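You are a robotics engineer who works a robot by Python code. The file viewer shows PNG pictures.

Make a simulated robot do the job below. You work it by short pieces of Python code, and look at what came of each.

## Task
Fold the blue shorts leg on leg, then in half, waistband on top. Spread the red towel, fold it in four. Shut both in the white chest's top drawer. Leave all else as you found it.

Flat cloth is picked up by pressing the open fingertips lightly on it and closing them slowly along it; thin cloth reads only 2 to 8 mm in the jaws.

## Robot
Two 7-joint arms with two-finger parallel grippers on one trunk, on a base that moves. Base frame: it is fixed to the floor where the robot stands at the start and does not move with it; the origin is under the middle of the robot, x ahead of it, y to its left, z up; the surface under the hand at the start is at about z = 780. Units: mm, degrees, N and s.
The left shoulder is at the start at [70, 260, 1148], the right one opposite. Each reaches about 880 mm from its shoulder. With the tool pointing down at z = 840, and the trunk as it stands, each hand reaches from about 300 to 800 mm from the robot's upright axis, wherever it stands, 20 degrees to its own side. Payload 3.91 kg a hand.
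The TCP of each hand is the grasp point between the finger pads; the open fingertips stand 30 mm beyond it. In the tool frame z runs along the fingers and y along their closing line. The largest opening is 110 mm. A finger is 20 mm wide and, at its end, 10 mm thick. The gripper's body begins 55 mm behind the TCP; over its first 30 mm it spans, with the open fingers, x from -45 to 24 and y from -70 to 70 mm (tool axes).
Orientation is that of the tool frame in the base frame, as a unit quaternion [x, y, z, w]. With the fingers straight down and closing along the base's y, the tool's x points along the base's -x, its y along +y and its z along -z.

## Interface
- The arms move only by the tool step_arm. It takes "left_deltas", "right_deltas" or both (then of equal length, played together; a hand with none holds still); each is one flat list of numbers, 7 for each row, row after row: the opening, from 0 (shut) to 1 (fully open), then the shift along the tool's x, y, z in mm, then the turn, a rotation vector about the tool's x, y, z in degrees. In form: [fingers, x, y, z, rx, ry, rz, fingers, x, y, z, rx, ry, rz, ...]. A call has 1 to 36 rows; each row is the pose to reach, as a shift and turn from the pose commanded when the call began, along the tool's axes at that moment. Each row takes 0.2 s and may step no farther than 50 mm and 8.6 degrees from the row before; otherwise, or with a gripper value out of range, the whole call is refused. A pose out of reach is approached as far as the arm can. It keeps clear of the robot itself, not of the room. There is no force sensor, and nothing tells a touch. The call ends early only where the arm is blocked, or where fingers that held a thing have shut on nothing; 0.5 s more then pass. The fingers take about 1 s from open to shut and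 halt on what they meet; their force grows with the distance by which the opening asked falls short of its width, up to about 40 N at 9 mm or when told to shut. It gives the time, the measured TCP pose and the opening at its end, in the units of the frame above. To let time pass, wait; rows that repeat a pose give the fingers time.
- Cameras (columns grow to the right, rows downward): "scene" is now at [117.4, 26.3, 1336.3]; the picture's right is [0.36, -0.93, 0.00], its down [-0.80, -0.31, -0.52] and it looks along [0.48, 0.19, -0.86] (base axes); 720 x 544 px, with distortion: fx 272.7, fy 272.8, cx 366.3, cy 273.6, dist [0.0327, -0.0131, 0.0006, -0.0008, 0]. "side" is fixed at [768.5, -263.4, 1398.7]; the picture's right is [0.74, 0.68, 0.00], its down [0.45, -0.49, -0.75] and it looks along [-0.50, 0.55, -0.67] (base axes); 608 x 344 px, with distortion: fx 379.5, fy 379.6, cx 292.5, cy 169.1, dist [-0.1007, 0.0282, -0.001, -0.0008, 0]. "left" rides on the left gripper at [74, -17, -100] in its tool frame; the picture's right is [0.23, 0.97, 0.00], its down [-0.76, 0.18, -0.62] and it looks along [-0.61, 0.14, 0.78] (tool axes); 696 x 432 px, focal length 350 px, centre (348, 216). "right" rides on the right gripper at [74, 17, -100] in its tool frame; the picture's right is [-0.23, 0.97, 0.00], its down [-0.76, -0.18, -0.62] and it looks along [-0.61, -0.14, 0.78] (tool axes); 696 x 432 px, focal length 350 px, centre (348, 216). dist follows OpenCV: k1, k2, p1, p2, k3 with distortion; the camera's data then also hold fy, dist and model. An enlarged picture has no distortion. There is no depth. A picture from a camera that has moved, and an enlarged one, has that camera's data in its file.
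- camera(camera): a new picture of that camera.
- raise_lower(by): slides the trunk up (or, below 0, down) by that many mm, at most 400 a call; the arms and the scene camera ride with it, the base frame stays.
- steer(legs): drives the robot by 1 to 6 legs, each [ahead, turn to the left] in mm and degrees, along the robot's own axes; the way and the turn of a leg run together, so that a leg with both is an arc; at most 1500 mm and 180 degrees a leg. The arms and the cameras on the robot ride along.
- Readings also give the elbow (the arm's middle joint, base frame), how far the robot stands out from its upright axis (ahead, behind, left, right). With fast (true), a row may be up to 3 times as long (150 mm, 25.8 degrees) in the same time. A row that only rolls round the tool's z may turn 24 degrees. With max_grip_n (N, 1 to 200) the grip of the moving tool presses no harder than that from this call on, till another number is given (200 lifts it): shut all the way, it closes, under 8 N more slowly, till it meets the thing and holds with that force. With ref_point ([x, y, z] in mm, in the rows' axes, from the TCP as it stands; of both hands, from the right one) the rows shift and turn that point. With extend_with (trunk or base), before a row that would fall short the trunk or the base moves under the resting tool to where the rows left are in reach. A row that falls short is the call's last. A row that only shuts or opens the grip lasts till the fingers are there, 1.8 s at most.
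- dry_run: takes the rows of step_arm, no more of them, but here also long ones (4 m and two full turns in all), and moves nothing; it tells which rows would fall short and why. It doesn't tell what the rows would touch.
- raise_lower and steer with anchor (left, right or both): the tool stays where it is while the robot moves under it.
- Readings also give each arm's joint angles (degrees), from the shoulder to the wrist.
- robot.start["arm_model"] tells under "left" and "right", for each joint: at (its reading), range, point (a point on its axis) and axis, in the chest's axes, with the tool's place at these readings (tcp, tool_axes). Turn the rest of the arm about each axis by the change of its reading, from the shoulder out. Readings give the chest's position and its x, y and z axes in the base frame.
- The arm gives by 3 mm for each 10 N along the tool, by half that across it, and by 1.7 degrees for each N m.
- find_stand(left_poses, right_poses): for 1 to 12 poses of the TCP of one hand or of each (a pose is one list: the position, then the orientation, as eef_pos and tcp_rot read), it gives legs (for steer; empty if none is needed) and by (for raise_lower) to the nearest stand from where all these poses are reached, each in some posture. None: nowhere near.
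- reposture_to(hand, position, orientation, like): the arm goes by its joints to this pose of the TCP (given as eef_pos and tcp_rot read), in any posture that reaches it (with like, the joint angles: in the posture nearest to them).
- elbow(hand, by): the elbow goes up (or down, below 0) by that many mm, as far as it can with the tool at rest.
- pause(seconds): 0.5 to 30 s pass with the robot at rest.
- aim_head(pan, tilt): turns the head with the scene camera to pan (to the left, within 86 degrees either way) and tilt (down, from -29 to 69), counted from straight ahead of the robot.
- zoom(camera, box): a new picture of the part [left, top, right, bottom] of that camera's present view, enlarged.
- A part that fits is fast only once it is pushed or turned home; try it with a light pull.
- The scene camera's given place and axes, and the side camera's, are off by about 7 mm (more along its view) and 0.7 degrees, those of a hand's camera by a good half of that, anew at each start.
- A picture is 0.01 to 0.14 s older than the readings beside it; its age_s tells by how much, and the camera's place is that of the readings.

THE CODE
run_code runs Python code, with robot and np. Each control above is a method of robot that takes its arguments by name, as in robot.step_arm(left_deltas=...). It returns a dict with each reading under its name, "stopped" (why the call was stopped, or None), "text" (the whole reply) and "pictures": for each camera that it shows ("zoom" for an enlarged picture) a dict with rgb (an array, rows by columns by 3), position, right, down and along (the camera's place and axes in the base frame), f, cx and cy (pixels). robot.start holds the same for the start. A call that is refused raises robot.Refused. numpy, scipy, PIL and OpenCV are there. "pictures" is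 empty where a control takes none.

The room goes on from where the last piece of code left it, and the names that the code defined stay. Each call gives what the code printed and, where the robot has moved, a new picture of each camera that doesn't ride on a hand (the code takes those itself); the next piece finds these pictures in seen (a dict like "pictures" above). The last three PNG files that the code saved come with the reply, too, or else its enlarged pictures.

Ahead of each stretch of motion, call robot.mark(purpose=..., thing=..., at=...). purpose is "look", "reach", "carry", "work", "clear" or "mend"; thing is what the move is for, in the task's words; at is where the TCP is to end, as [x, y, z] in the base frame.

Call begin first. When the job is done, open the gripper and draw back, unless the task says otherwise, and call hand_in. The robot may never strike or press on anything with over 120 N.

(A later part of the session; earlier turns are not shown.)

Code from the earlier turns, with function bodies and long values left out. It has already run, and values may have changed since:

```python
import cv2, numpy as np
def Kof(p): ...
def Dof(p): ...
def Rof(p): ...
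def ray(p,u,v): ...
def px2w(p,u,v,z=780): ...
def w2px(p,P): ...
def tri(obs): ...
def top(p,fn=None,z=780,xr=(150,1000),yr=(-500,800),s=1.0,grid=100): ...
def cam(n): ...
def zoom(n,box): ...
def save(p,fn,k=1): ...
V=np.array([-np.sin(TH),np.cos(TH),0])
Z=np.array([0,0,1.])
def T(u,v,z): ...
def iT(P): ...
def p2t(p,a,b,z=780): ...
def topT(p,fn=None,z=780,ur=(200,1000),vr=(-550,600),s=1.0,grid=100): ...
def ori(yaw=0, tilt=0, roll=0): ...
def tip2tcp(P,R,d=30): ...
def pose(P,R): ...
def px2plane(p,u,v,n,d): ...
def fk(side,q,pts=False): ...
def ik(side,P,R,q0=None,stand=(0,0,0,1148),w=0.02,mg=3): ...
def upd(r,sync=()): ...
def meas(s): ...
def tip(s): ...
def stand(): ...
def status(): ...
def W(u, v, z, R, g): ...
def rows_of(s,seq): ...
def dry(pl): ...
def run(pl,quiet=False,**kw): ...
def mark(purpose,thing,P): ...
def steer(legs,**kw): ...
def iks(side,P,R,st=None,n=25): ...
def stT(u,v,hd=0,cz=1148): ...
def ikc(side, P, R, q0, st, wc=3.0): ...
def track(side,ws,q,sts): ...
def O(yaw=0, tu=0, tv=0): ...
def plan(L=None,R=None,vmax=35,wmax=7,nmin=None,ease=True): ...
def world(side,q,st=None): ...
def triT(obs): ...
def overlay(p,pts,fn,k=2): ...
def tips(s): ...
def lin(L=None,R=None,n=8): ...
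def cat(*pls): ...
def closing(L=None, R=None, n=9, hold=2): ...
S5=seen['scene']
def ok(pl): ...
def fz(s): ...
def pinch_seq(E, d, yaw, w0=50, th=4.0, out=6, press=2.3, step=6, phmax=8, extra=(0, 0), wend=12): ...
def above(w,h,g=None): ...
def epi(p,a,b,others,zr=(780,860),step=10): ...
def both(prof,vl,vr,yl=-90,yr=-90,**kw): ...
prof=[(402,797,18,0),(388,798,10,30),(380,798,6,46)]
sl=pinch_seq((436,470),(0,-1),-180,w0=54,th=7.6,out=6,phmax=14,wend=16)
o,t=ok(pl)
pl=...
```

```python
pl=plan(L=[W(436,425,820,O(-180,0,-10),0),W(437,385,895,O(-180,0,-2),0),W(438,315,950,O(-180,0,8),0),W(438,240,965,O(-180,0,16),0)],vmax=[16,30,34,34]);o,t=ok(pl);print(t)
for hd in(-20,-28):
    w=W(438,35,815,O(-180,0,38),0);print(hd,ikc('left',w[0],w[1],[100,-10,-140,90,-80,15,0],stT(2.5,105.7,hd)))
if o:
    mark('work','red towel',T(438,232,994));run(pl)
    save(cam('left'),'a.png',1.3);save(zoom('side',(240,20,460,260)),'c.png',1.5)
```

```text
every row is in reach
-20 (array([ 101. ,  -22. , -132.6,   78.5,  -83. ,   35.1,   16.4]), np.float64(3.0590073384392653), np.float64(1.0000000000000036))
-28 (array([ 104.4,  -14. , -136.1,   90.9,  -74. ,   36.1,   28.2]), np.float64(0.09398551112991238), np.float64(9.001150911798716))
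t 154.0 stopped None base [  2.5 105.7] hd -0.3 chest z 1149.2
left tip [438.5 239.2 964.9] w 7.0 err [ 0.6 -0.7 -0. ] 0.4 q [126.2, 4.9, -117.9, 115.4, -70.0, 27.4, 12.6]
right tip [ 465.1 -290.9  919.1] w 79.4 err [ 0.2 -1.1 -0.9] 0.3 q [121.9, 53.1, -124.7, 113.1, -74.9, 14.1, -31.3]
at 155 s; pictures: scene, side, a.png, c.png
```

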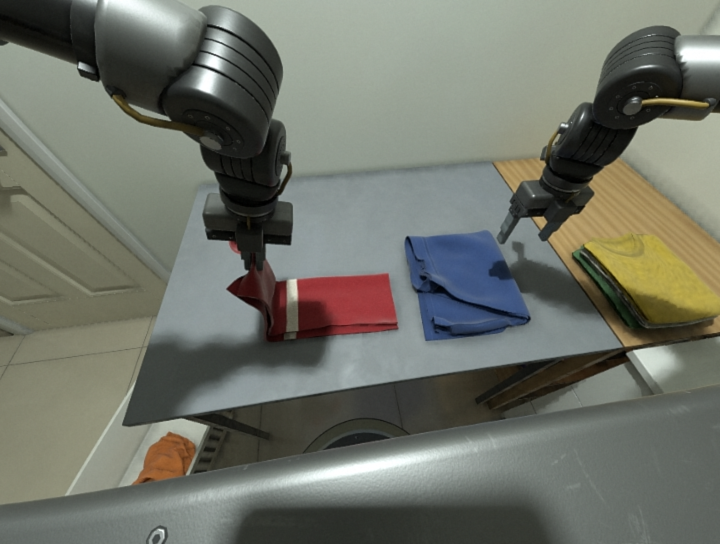

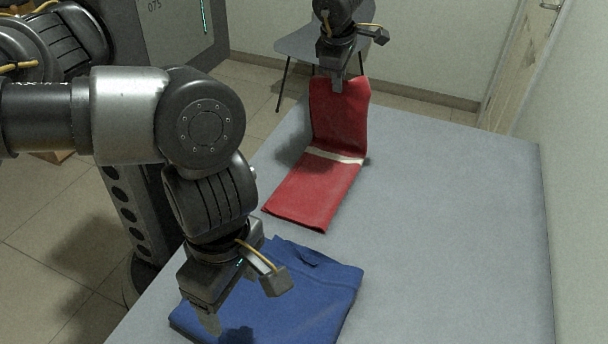

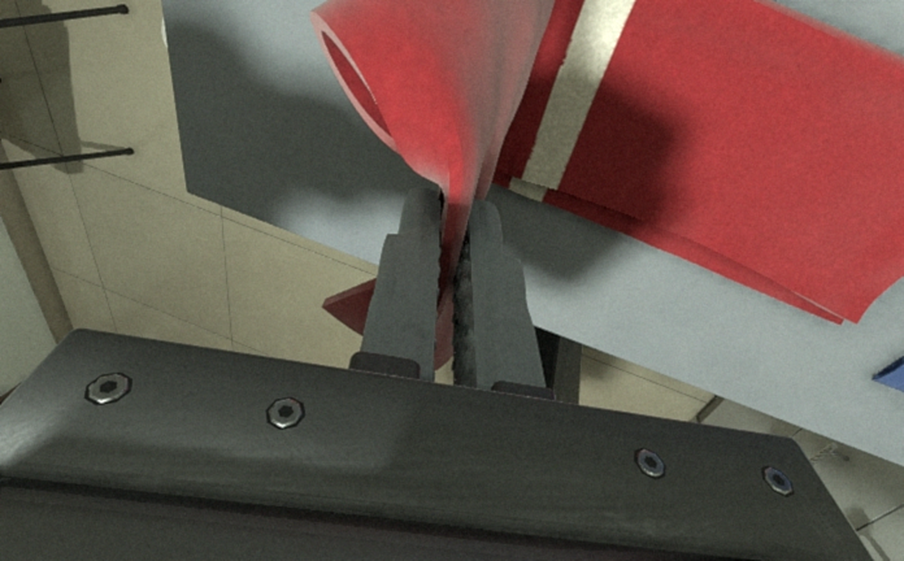

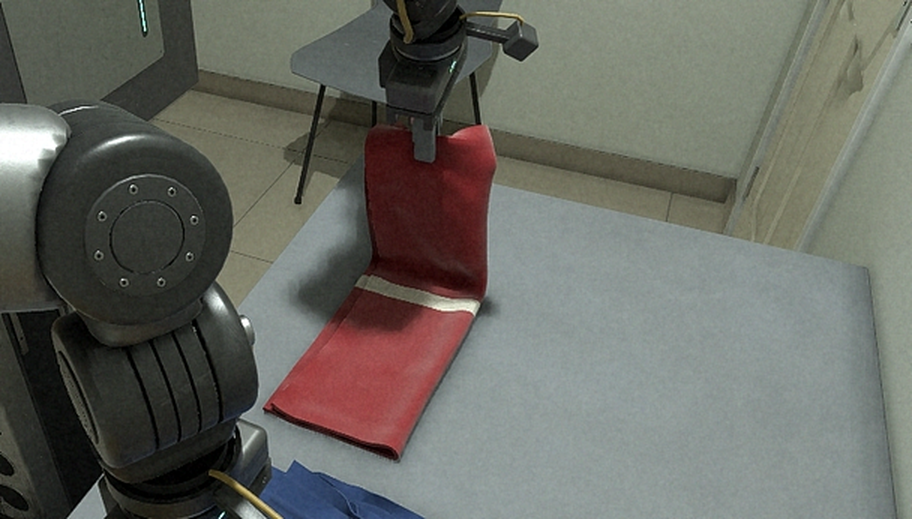

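```python
mark('work','red towel',T(438,20,840))
r=steer([[0,-30]],anchor='left')
pl=plan(L=[W(439,160,935,O(-180,0,26),0),W(440,90,875,O(-180,0,35),0),W(440,42,818,O(-180,0,40),0)],vmax=[30,28,18]);o,t=ok(pl);print(t)
if o:
    run(pl)
    save(cam('left'),'a.png',1.3);save(zoom('side',(220,100,420,270)),'c.png',1.5);S=cam('scene');topT(S,'b.png',z=792,ur=(300,600),vr=(-100,300),s=2.5,grid=50)
```

```text
t 159.0 stopped None base [  4.6 104.6] hd -23.5 chest z 1149.6
left tip [437.1 243.5 964.8] w 7.0 err [0. 0. 0.] 0.0 q [131.3, 31.3, -122.6, 141.1, -71.9, 24.7, 33.2]
right tip [ 273.  -439.7  918.8] w 79.4 err [0. 0. 0.] 0.0 q [121.3, 53.0, -124.0, 113.0, -75.5, 13.9, -31.0]
every row is in reach
t 162.2 stopped None base [  4.6 104.6] hd -23.5 chest z 1149.6
left tip [440.2  42.1 818. ] w 6.6 err [0.2 0.2 0. ] 0.2 q [104.1, -21.4, -139.1, 83.4, -75.7, 40.1, 21.4]
right tip [ 273.  -439.6  918.9] w 79.4 err [0.  0.1 0.1] 0.0 q [121.3, 53.0, -124.0, 113.0, -75.5, 13.9, -31.0]
at 162 s; pictures: scene, side, a.png, c.png, b.png
```

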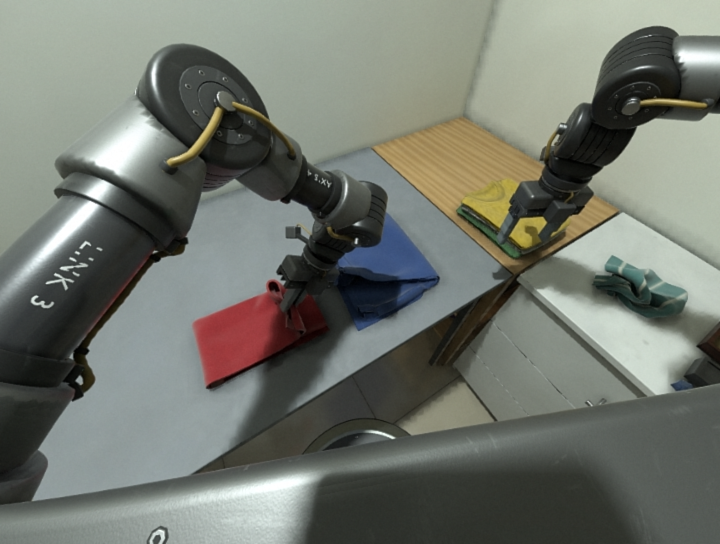

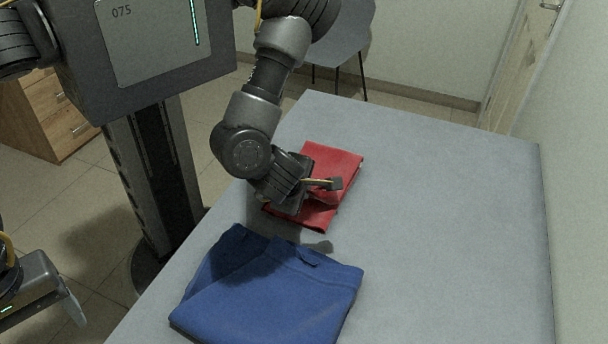

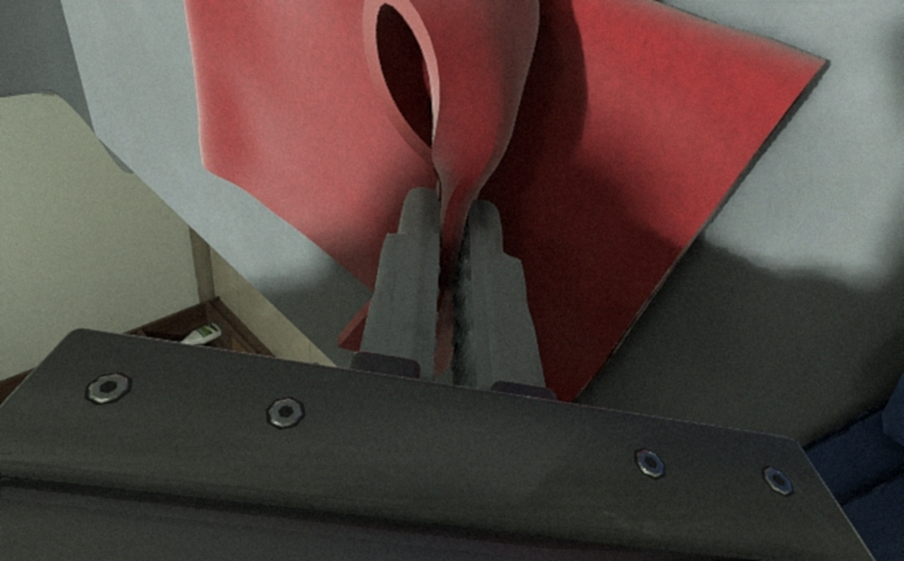

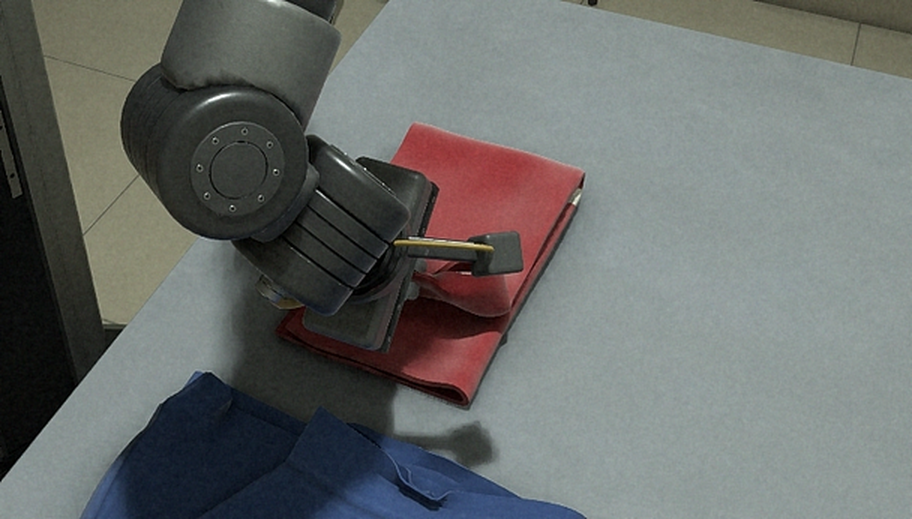

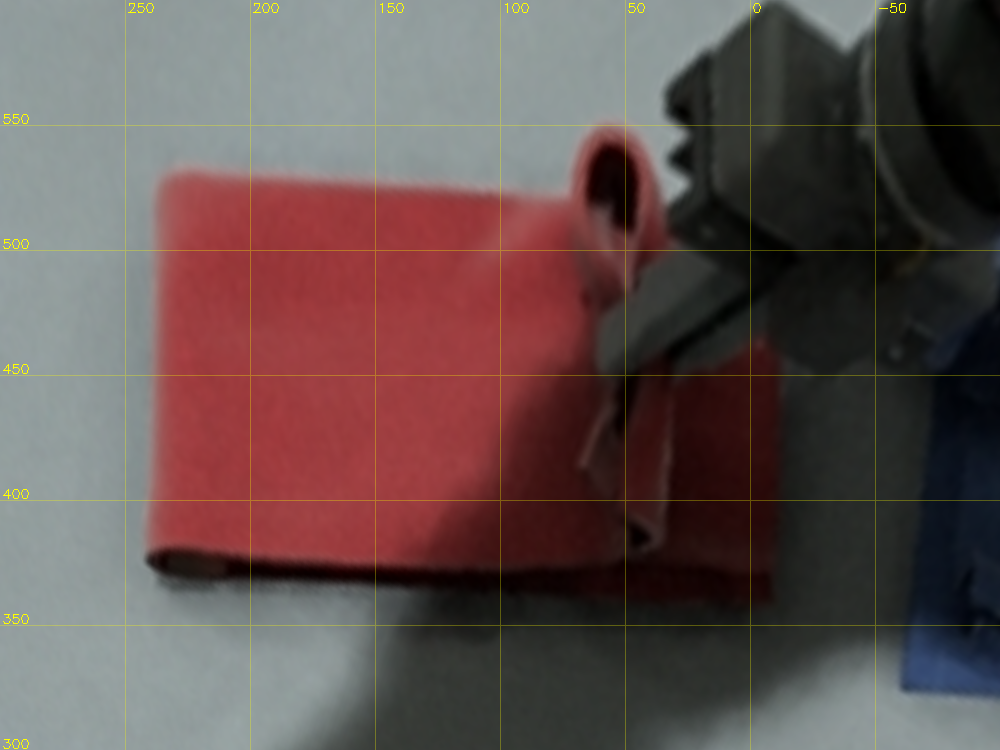

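```python
pl=plan(L=[W(439,22,810,O(-180,0,30),0),W(439,8,812,O(-180,0,22),30),W(439,-12,810,O(-180,0,10),44)],vmax=10,nmin=[2,2,2]);o,t=ok(pl);print(t)
if o:
    mark('work','red towel',T(439,-17,840));run(pl)
    save(cam('left'),'a.png',1.3);save(zoom('side',(220,100,420,270)),'c.png',1.5);zc=zoom('scene',(170,250,370,400));save(zc,'b.png',1.4)
```

```text
every row is in reach
t 164.1 stopped None base [  4.6 104.6] hd -23.5 chest z 1149.6
left tip [439.  -12.6 810.3] w 44.1 err [-0.1 -0.6  0.3] 0.2 q [106.2, -3.7, -124.8, 100.7, -60.6, 15.5, 34.0]
right tip [ 272.8 -439.9  918.7] w 79.4 err [-0.2 -0.3 -0.1] 0.2 q [121.3, 53.0, -124.0, 113.0, -75.5, 13.9, -31.0]
at 164 s; pictures: scene, side, a.png, c.png, b.png
```

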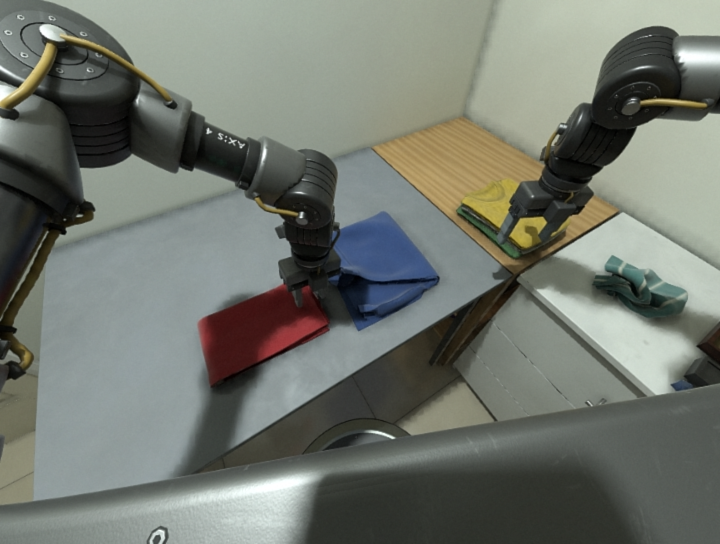

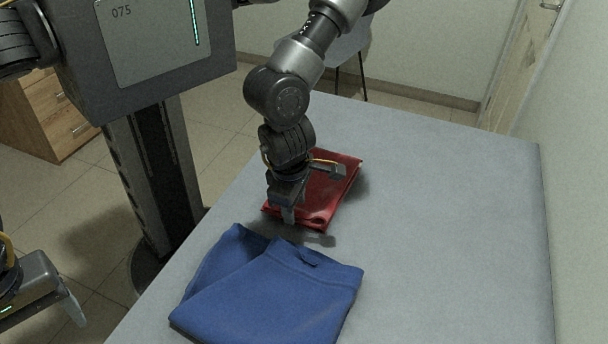

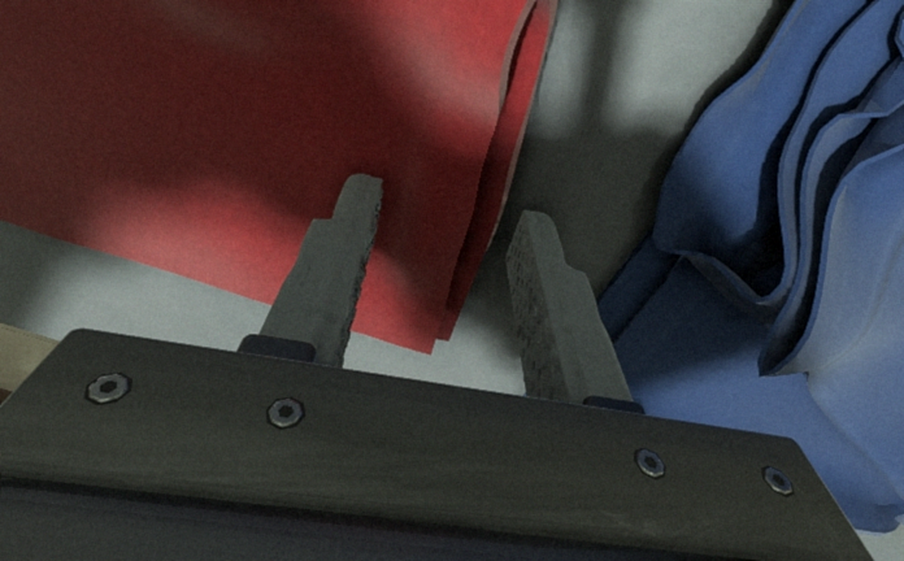

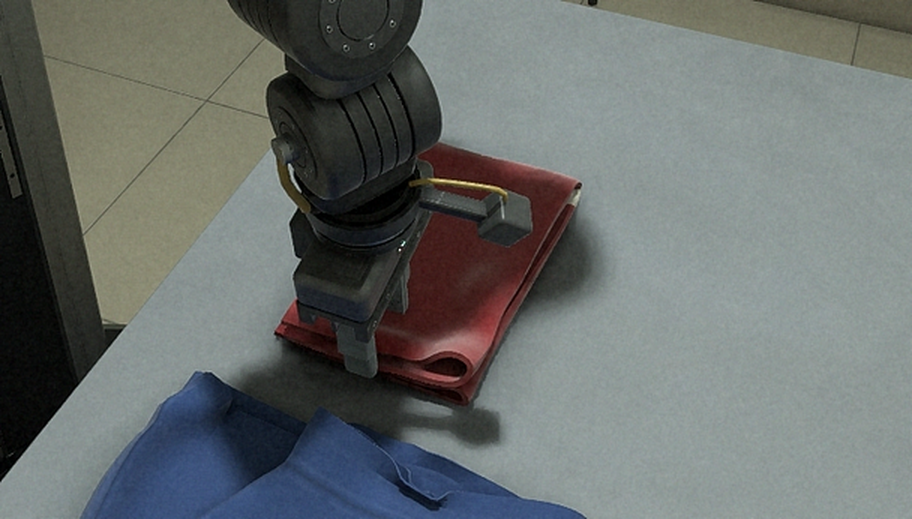

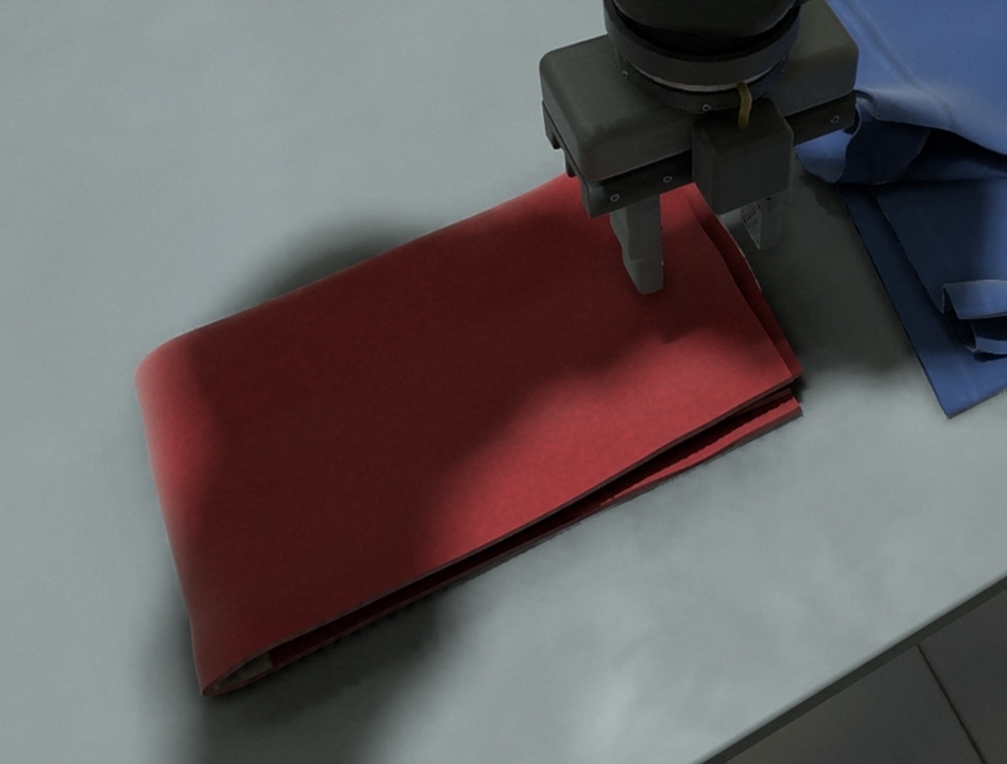

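```python
mark('clear','red towel',T(455,100,930))
run(plan(L=[W(440,-12,850,O(-180,0,4),50),W(455,70,900,O(-180,0,0),70)],vmax=[22,35]))
R6=cam('right');save(R6,'a.png',1.5);S7=cam('scene');z7=zoom('scene',(440,250,720,460));save(z7,'b.png',1.5);L6=cam('left');save(L6,'c.png',1.3)
```

```text
t 165.8 stopped None base [  4.6 104.6] hd -23.5 chest z 1149.6
left tip [454.5  69.4 900.2] w 70.0 err [-0.6 -0.5  0.2] 0.3 q [117.4, 18.6, -119.1, 123.6, -59.7, 11.1, 34.5]
right tip [ 272.9 -439.8  918.7] w 79.4 err [-0.2 -0.2 -0.1] 0.2 q [121.3, 53.0, -124.0, 113.0, -75.5, 13.9, -31.0]
at 166 s; pictures: scene, side, a.png, b.png, c.png
```

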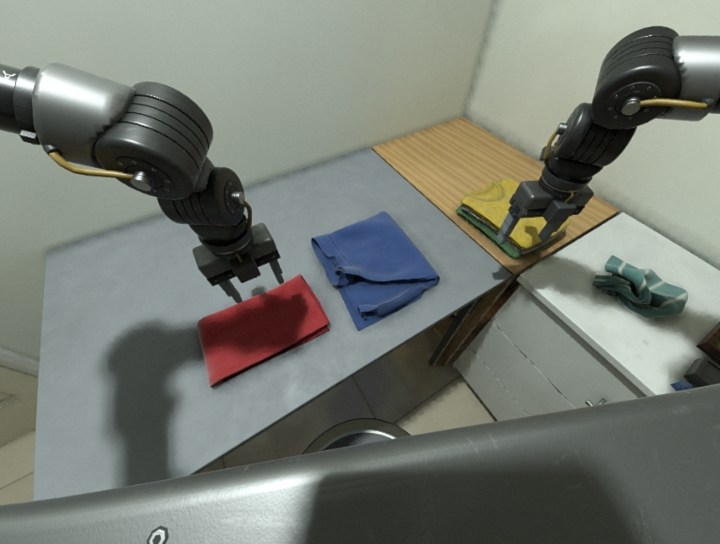

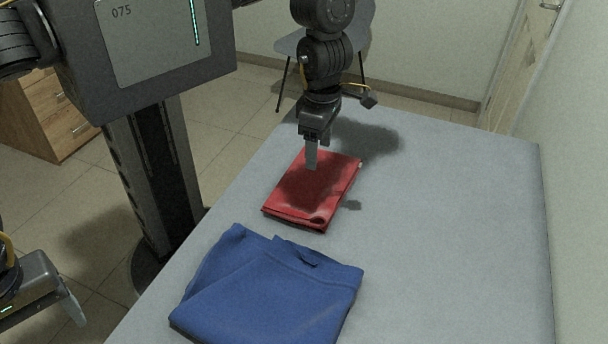

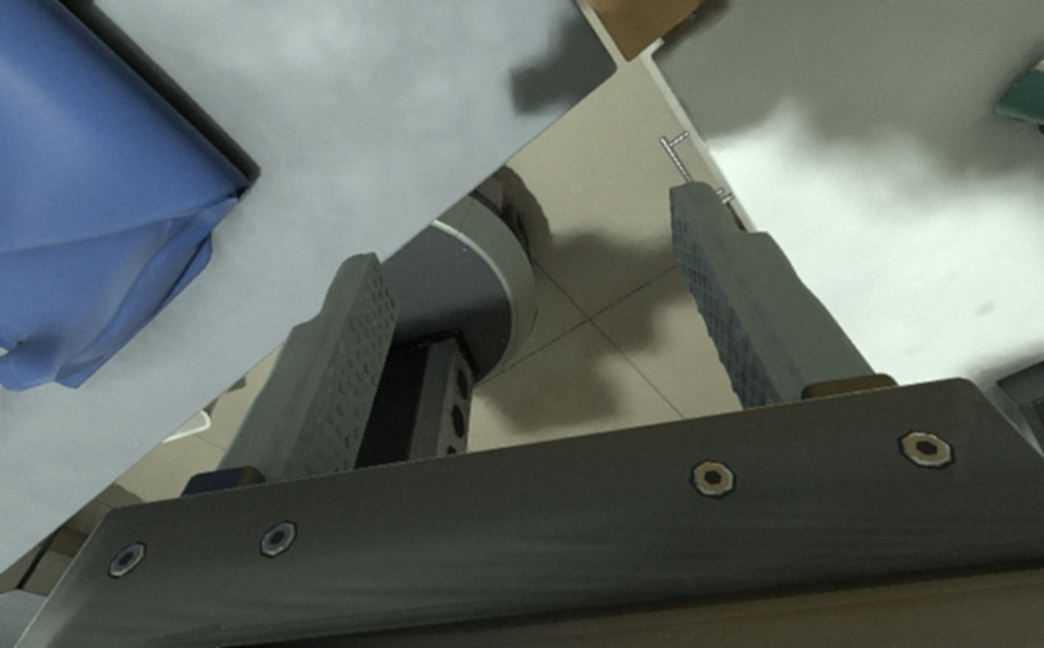

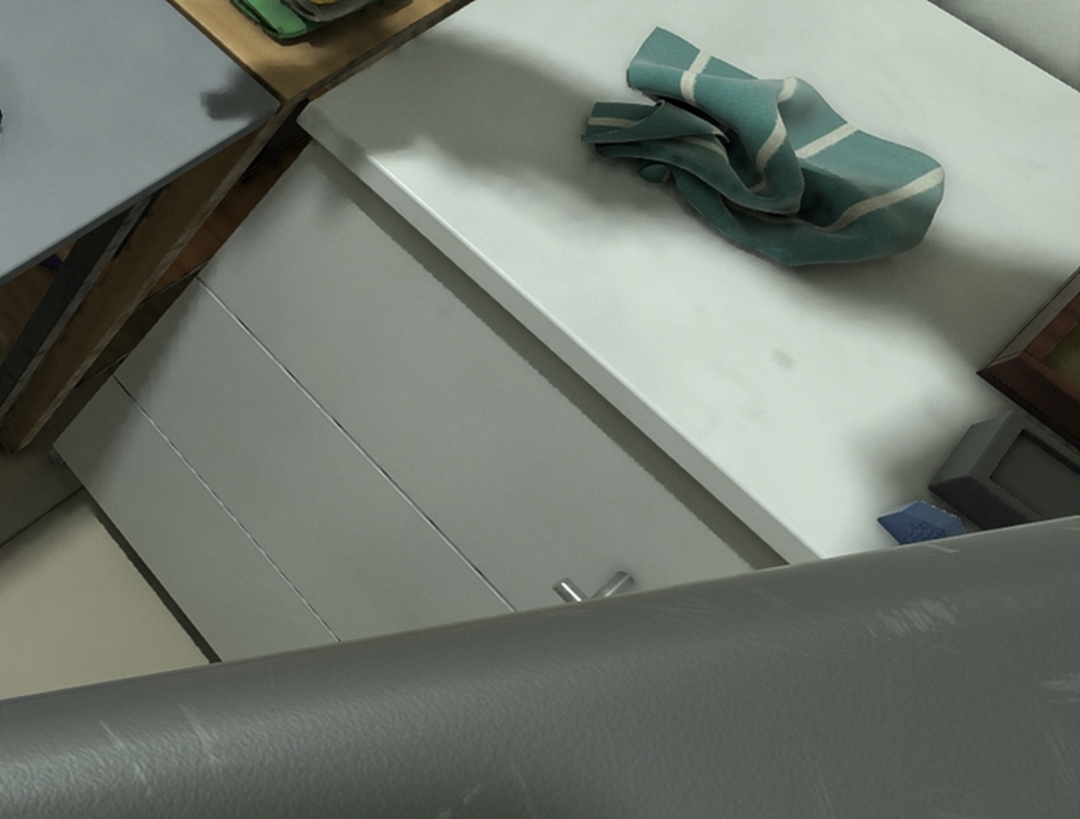

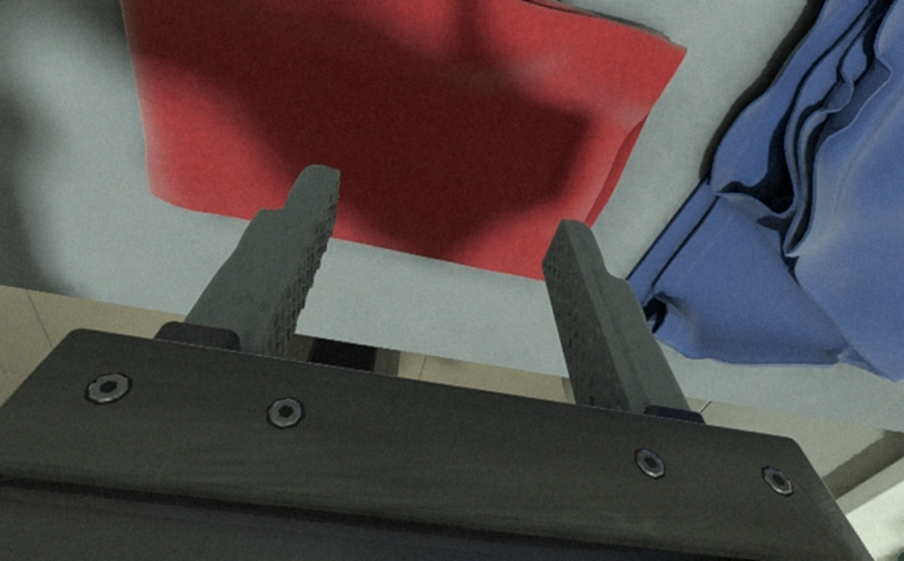

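```python
k=1.5
zr=zoom('right',(410,70,530,160));save(zr,'a.png',1.3)
# S5 pixel from the earlier zoom (440,250,640,430)
h5=(538.7,403.5)
print('handle end',triT([(z7,560/k,585/k),(S5,*h5)]))
print('post foot',triT([(z7,628/k,579/k),(S5,556.5,409.3)]))
print('top corner',triT([(z7,310/k,103/k),(R6,650/k,55/k)]),triT([(z7,310/k,103/k),(S5,517,268)]))
for vv in(-480,-495,-510):
    print(vv,'gap1',iT(px2plane(z7,198/k,276/k,V,vv)),iT(px2plane(z7,515/k,610/k,V,vv)),'gap2',iT(px2plane(z7,114/k,376/k,V,vv)),'bottom',iT(px2plane(z7,53/k,447/k,V,vv)),'post',iT(px2plane(z7,628/k,579/k,V,vv)))
save(dict(rgb=S5['rgb'][370:430,480:580]),'b.png',9)
```

```text
handle end (array([ -50.3, -467. ,  628.3]), array([1., 1.]))
post foot (array([ -67.8, -496.2,  639.4]), array([2.3, 2.3]))
top corner (array([ 247.6, -498.2,  765.4]), array([2.1, 2.1])) (array([ 248.5, -494.7,  764.5]), array([2.1, 2.1]))
-480 gap1 [ 228.8 -480.   556.8] [ -60.3 -480.   556. ] gap2 [ 227.9 -480.   332.8] bottom [ 228.  -480.   102.1] post [ -61.1 -480.   663.7]
-495 gap1 [ 232.1 -495.   534.5] [ -65.3 -495.   533.7] gap2 [ 231.1 -495.   304. ] bottom [ 231.3 -495.    66.8] post [ -66.  -495.   644.4]
-510 gap1 [ 235.4 -510.   512.1] [ -70.2 -510.   511.3] gap2 [ 234.4 -510.   275.3] bottom [ 234.6 -510.    31.5] post [ -71.  -510.   625.1]
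at 166 s; pictures: a.png, b.png
```

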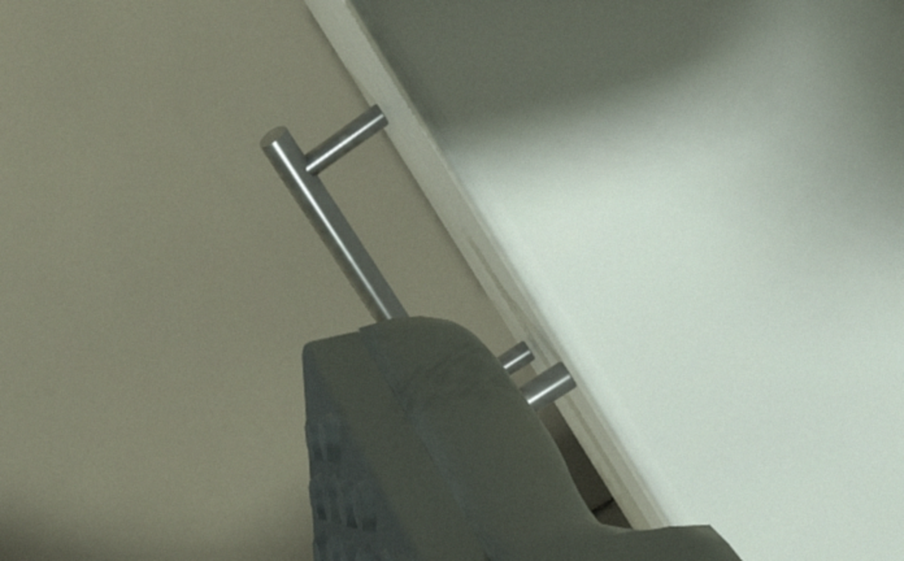

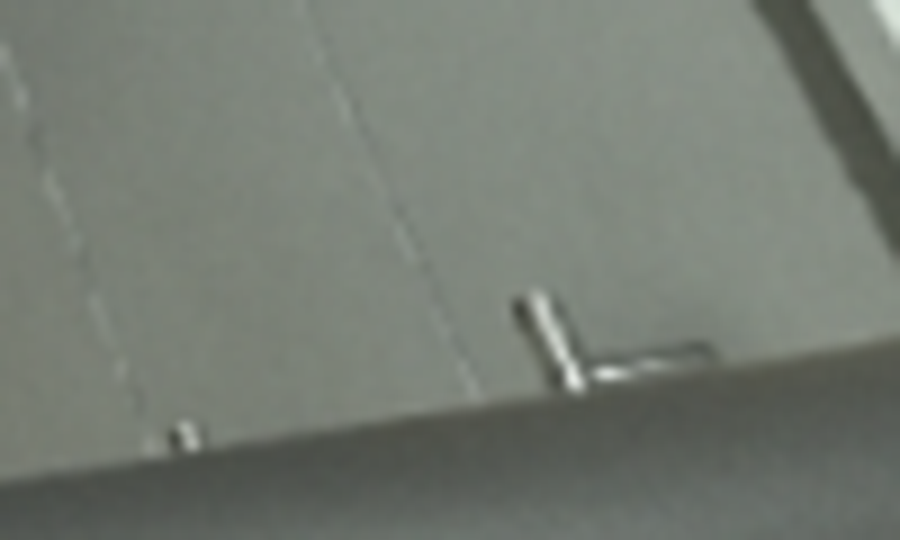

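```python
st=stT(5,105,-90)
for tl in(45,52):
    track('right',[W(-133,v,620,O(-180,0,-tl),40) for v in(-400,-480,-400,-300,-230,-170)],[90,40,-110,100,-50,-20,-80],[st]*6);print()
mark('reach',"white chest's top drawer",T(-387,-358,950))
r=steer([[0,-66.5]])
S8=cam('scene');save(S8,'a.png',1.8)
```

```text
right [-133.  -378.8  641.2] q [  65.5   19.7 -127.2  102.3  -18.4  -73.8 -127.4] err 0.0 margin 20 elbow [ 393.7 -364.5 -168.2]
right [-133.  -458.8  641.2] q [  64.5   20.6 -118.7   89.7  -16.2  -61.7 -138.6] err 0.0 margin 28 elbow [ 391.5 -368.2 -170.1]
right [-133.  -378.8  641.2] q [  62.5   22.4 -124.2  102.5   -9.3  -74.3 -139.7] err 0.0 margin 23 elbow [ 380.5 -380.9 -181.6]
right [-133.  -278.8  641.2] q [  56.7   19.2 -123.2  112.8  -41.3  -90.5 -107.6] err 0.0 margin 24 elbow [ 366.3 -360.3 -214.8]
right [-133.  -208.8  641.2] q [  47.5   20.4 -121.3  118.2  -41.9 -102.4 -109.3] err 0.0 margin 13 elbow [ 327.2 -367.4 -257.5]
right [-133.  -148.8  641.2] q [  43.2   17.9 -127.6  121.   -35.5 -111.4 -110. ] err 0.2 margin 4 elbow [ 307.8 -353.3 -280.7]

right [-133.  -376.4  638.5] q [  70.4    9.3 -141.4  100.5  -25.4  -79.5 -104.2] err 0.3 margin 6 elbow [ 416.3 -302.1 -149.2]
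right [-133.  -456.4  638.5] q [  65.    18.5 -129.    89.4    2.9  -67.  -146. ] err 0.0 margin 18 elbow [ 393.6 -357.3 -172.7]
right [-133.  -376.4  638.5] q [  69.9   10.7 -141.5  100.9  -18.   -79.8 -112. ] err 0.3 margin 6 elbow [ 414.  -311.7 -151.5]
right [-133.  -276.4  638.5] q [  55.    15.4 -126.1  109.7  -50.2  -98.5  -95.3] err 0.0 margin 17 elbow [ 363.6 -336.5 -227.9]
right [-133.  -206.4  638.5] q [  48.4   15.8 -128.8  115.   -41.2 -109.4 -102.2] err 0.1 margin 6 elbow [ 334.  -340.1 -260.6]
right [-133.  -146.4  638.5] q [  50.3    7.9 -146.   118.1  -17.2 -114.  -108.6] err 9.2 margin 1 elbow [ 343.3 -294.9 -260.8]

t 169.5 stopped None base [  0.2 106.4] hd -91.2 chest z 1148.7
left tip [ 137.1 -326.9  900.2] w 70.0 err [0. 0. 0.] 0.0 q [117.9, 18.4, -119.8, 123.5, -59.0, 11.4, 34.5]
right tip [-403.5 -350.1  918.6] w 79.4 err [0. 0. 0.] 0.0 q [121.4, 53.0, -123.9, 113.0, -75.7, 14.0, -31.0]
at 169 s; pictures: scene, side, a.png
```

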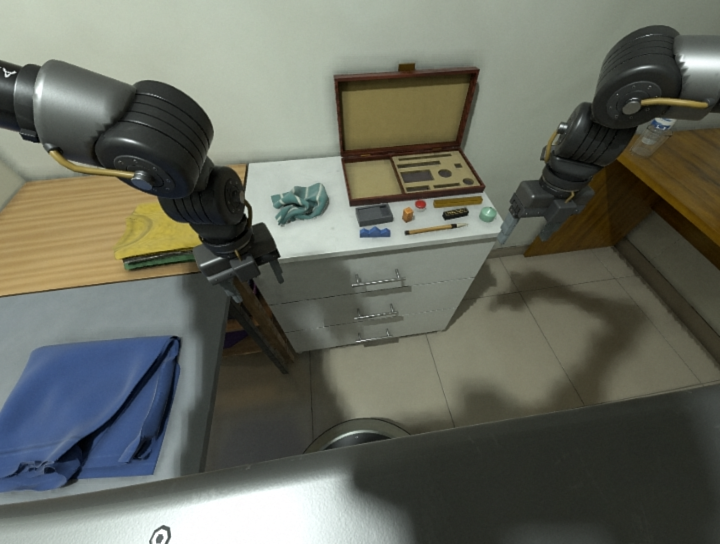

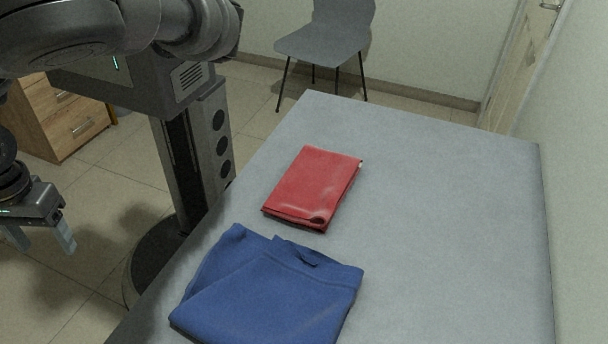

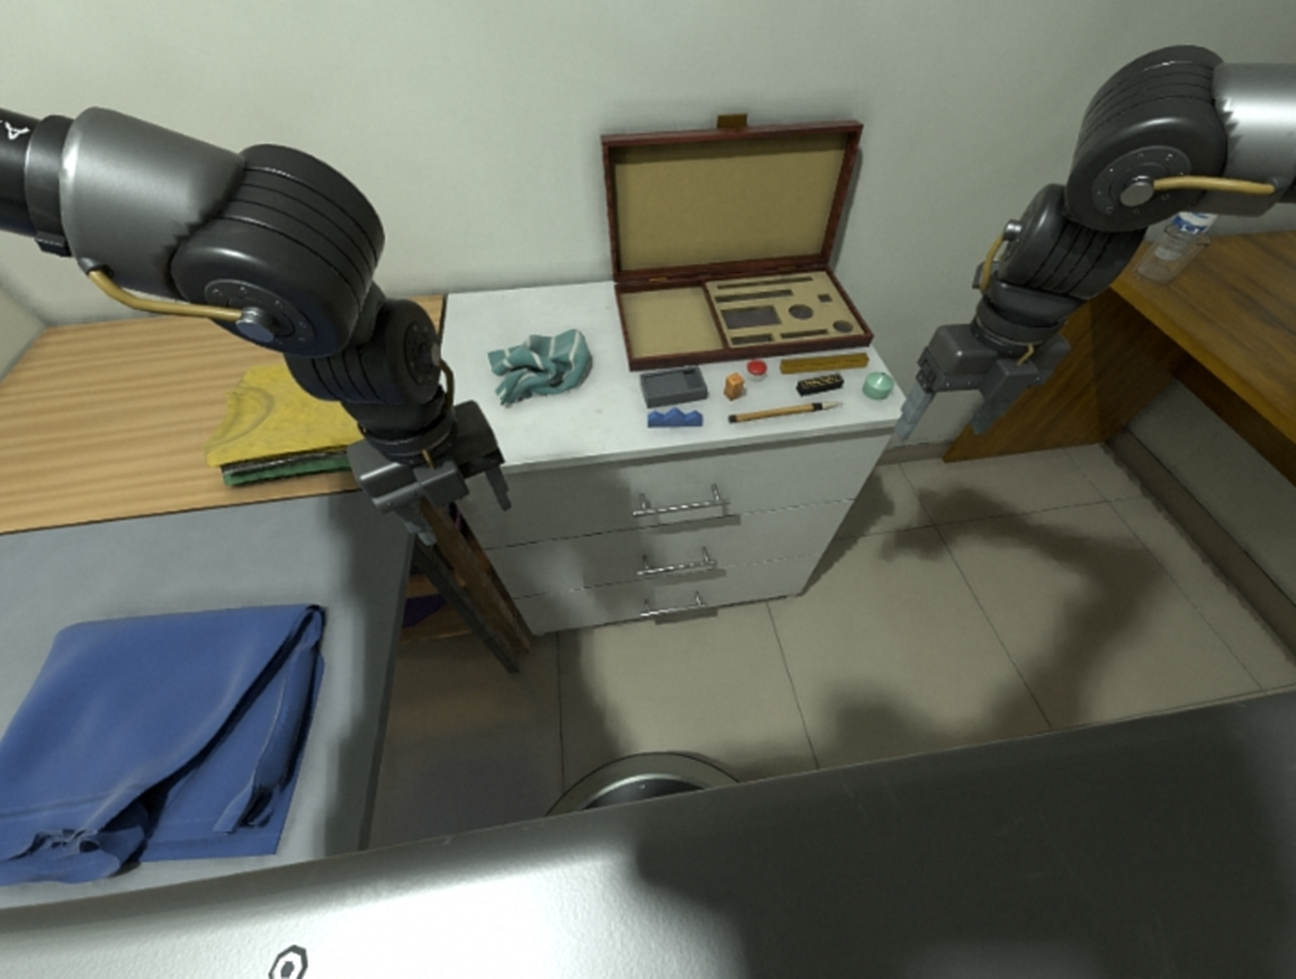

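```python
z8=zoom('scene',(335,250,425,318));save(z8,'a.png',1.3);ZC0=zoom('scene',(255,120,515,270));
print(triT([(S8,633/1.8,513/1.8),(S5,*h5),(z7,560/1.5,585/1.5)]),p2t(S8,729/1.8,500/1.8,628))
oH=O(-180,0,-42)
pl=plan(R=[W(-300,-345,830,O(-230,0,-20),60),W(-170,-370,720,O(-190,0,-38),50),W(-133,-415,672,oH,46)],vmax=[40,38,25],wmax=8);o,t=ok(pl);print(len(pl['right']),t)
if o:
    mark('reach',"white chest's top drawer",T(-133,-395,694));run(pl);R7=cam('right');save(R7,'b.png',1.5)
```

```text
(array([ -47.2, -468.3,  631.1]), array([8. , 5. , 3.1])) [-211.3 -476.   628. ]
18 every row is in reach
t 173.6 stopped None base [  0.2 106.4] hd -91.2 chest z 1148.5
left tip [ 137.4 -326.9  900.1] w 70.0 err [ 0.3 -0.  -0.1] 0.2 q [118.0, 18.4, -119.8, 123.5, -59.0, 11.5, 34.5]
right tip [-132.9 -415.4  671.8] w 48.3 err [ 0.1 -0.5 -0.2] 0.1 q [76.8, 12.5, -126.7, 105.3, -52.2, -64.1, -92.9]
at 174 s; pictures: scene, side, a.png, b.png
```

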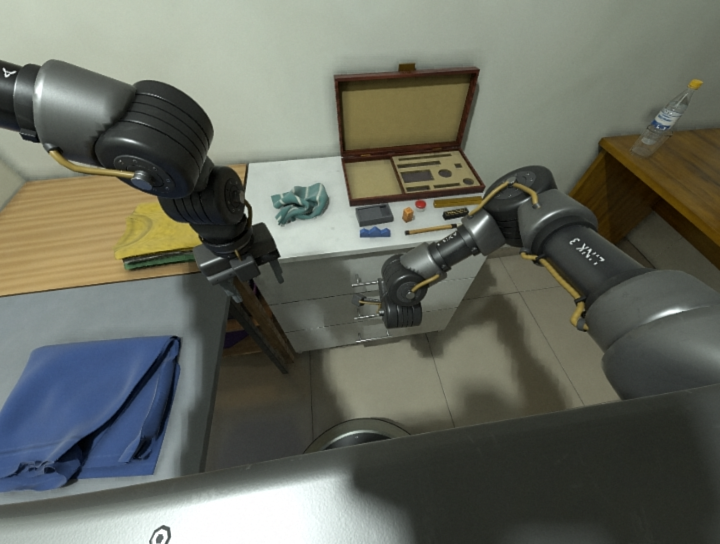

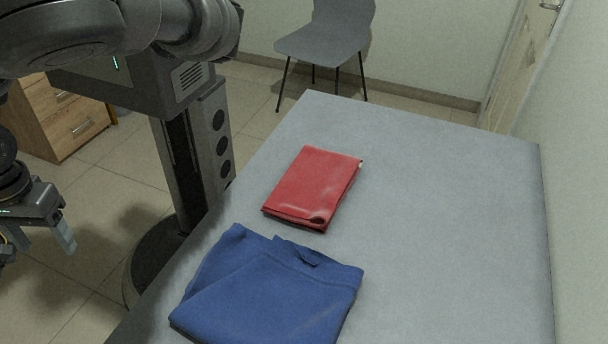

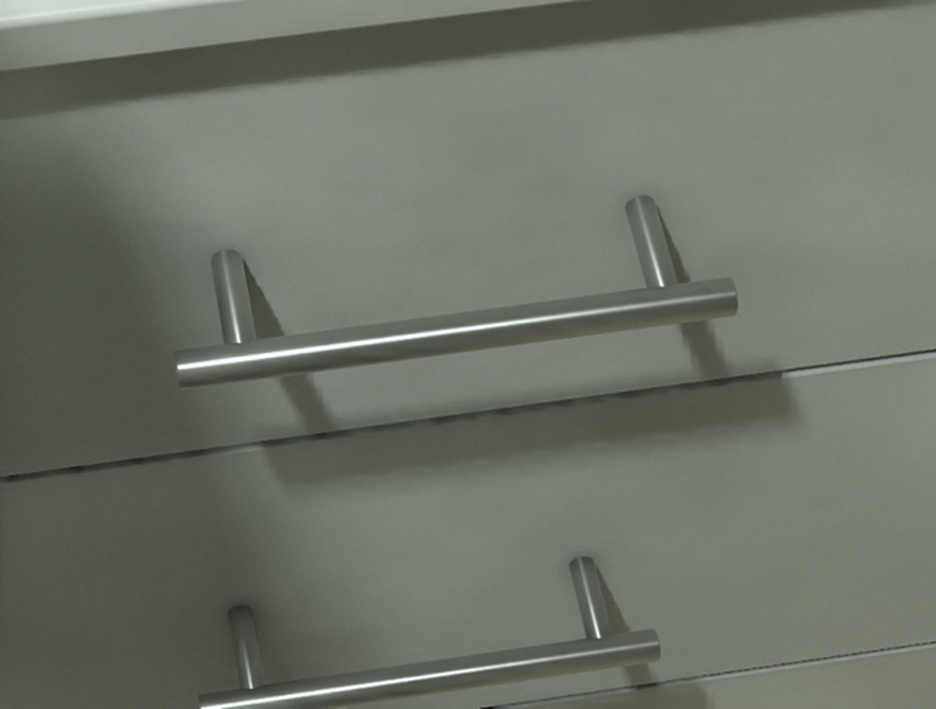

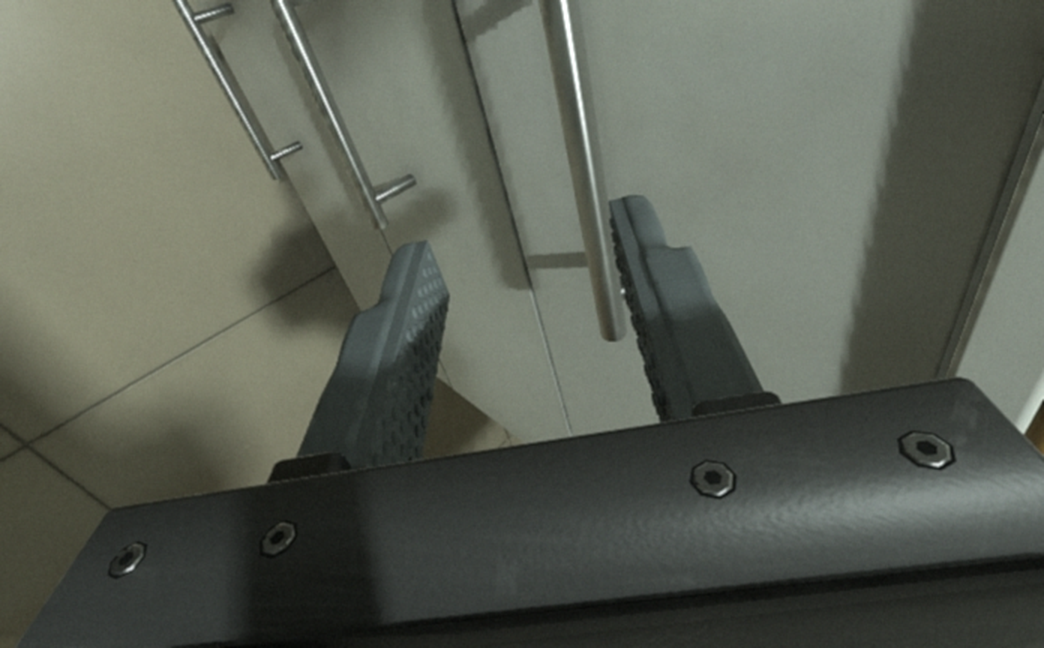

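```python
print('right end',triT([(R7,613/1.5,337/1.5),(z8,737/1.3,297/1.3)]))
print('left end',triT([(z8,178/1.3,369/1.3),(S5,*h5),(z7,560/1.5,585/1.5)]))
print('bottom handle left end',triT([(zr,274/1.3,137/1.3),(S8,641/1.8,614/1.8)]))
for vv in(-462,-466,-470,-474,-478):
    print(vv,iT(px2plane(R7,556/1.5,3/1.5,V,vv)),iT(px2plane(R7,612/1.5,330/1.5,V,vv)),'scene',iT(px2plane(z8,178/1.3,369/1.3,V,vv)),iT(px2plane(z8,737/1.3,297/1.3,V,vv)),'R6',iT(px2plane(zr,274/1.3,137/1.3,V,vv)))
print('front edge',p2t(S8,520/1.8,463/1.8,765),p2t(S8,905/1.8,418/1.8,765), 'posts',[iT(px2plane(z8,a/1.3,b/1.3,Z,630)) for a,b in[(226,257),(640,203),(240,360),(663,305)]])
```

```text
right end (array([-204.2, -454.4,  659.7]), array([1.1, 1.1]))
left end (array([ -47.6, -468.3,  630.4]), array([6.8, 4.4, 2.5]))
bottom handle left end (array([ -44.2, -470.3,  188.8]), array([6., 6.]))
-462 [ -83.7 -462.   651.8] [-208.2 -462.   653.3] scene [ -41.8 -462.   648.5] [-208.3 -462.   645.7] R6 [-404.9 -462.  -615.6]
-466 [ -84.5 -466.   647.6] [-213.1 -466.   649.1] scene [ -42.  -466.   642.2] [-210.1 -466.   639.5] R6 [-290.7 -466.  -357.6]
-470 [ -85.2 -470.   643.3] [-218.  -470.   644.9] scene [ -42.3 -470.   636. ] [-211.8 -470.   633.2] R6 [-176.5 -470.   -99.5]
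-474 [ -86.  -474.   639.1] [-222.9 -474.   640.7] scene [ -42.6 -474.   629.7] [-213.6 -474.   626.9] R6 [ -62.4 -474.   158.5]
-478 [ -86.8 -478.   634.9] [-227.8 -478.   636.5] scene [ -42.8 -478.   623.5] [-215.4 -478.   620.6] R6 [  51.8 -478.   416.6]
front edge [ 118.9 -503.8  765. ] [-487.5 -496.7  765. ] posts [array([ -62.4, -511.6,  630. ]), array([-191.7, -511. ,  630. ]), array([ -61.2, -474. ,  630. ]), array([-190. , -472.8,  630. ])]
at 174 s; pictures: none, as the robot has not moved
```

```python
zb=zoom('right',(340,0,440,62));save(zb,'a.png',1.4)
zs=zoom('scene',(345,272,375,295));save(zs,'b.png',1.2)
print(zb['f'],zs['f'],iT(zb['position']))
```

```text
2432.6 4229.2 [ -60.  -340.9  779.9]
at 174 s; pictures: a.png, b.png
```

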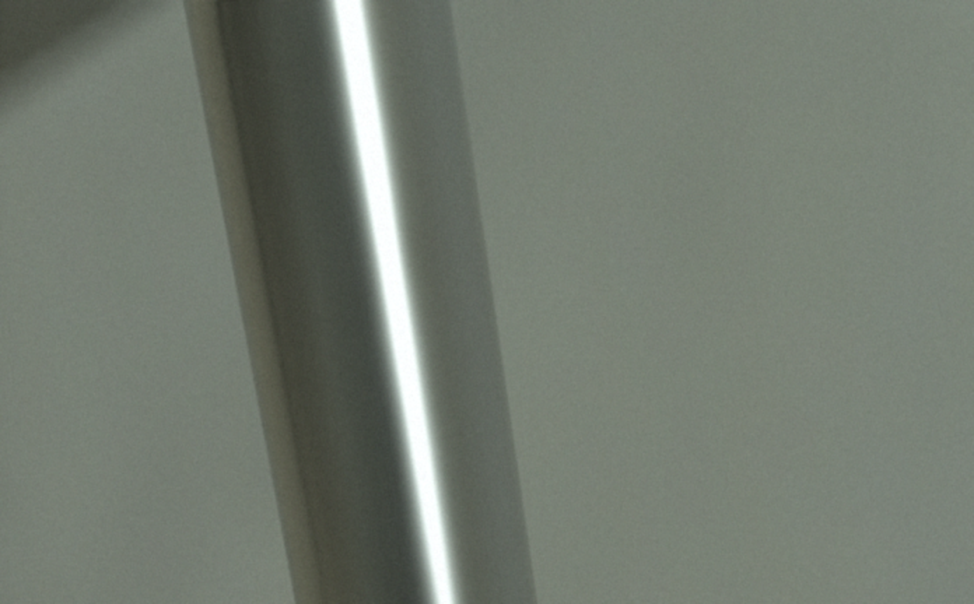

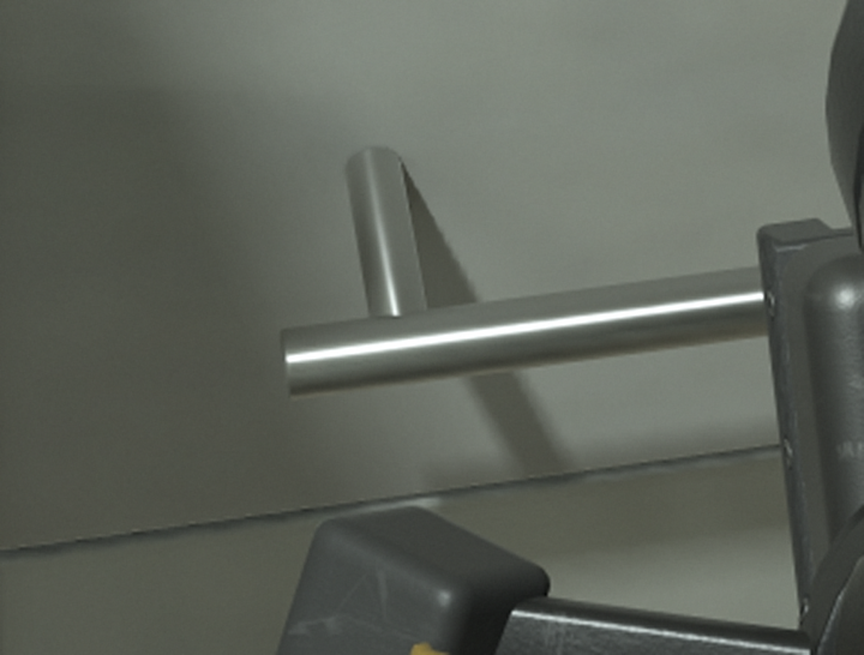

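```python
def ang(p,a,b):  # elevation of a ray in the v-z plane
    d=iT(ray(p,a,b));return np.arctan2(d[2],-d[1])
a1=np.mean([ang(zb,184/1.4,1/1.4),ang(zb,295/1.4,602/1.4)]);a2=np.mean([ang(zb,451/1.4,1/1.4),ang(zb,537/1.4,602/1.4)])
b1=ang(zs,700/1.2,275/1.2);b2=ang(zs,700/1.2,346/1.2)
c=iT(zb['position']);cs=iT(zs['position']);print(np.degrees([a1,a2,b1,b2]),cs)
dia=abs(b1-b2)*np.hypot(cs[1]+470,cs[2]-640);print('dia',dia)
for d in(dia,11,12):
    rr=d/2/np.sin(abs(a1-a2)/2);am=(a1+a2)/2;print(d,rr,c[1]-rr*np.cos(am),c[2]+rr*np.sin(am))
```

```text
[-48.2 -44.4 -57.1 -57.9] [ -12.1  -18.3 1341.9]
dia 11.629444488836377
11.629444488836377 177.85097795180607 -463.8228096703354 651.3226370698068
11 168.22478144574015 -457.1720670186782 658.281895748346
12 183.5179433953529 -467.7381181472727 647.2257044527411
at 174 s; pictures: none, as the robot has not moved
```

```python
pl=plan(R=[W(-130,-448,668,oH,34),W(-129,-476,637,oH,34)],vmax=[18,10]);o,t=ok(pl);print(t)
if o:
    mark('reach',"white chest's top drawer",T(-129,-456,659));run(pl);R8=cam('right');save(R8,'a.png',1.5)
    print([iT(px2plane(R8,a,b,V,-466)) for a,b in[(350,100)]])
```

```text
every row is in reach
t 175.7 stopped None base [  0.2 106.4] hd -91.2 chest z 1148.7
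left tip [ 137.4 -327.   900.1] w 70.0 err [ 0.3 -0.1 -0.1] 0.2 q [117.9, 18.4, -119.8, 123.5, -59.0, 11.4, 34.5]
right tip [-128.5 -476.2  637. ] w 34.3 err [ 0.5 -0.2  0. ] 0.1 q [74.3, 12.4, -128.0, 90.1, -32.1, -55.4, -114.3]
[array([ -93.5, -466. ,  661.1])]
at 176 s; pictures: scene, side, a.png
```

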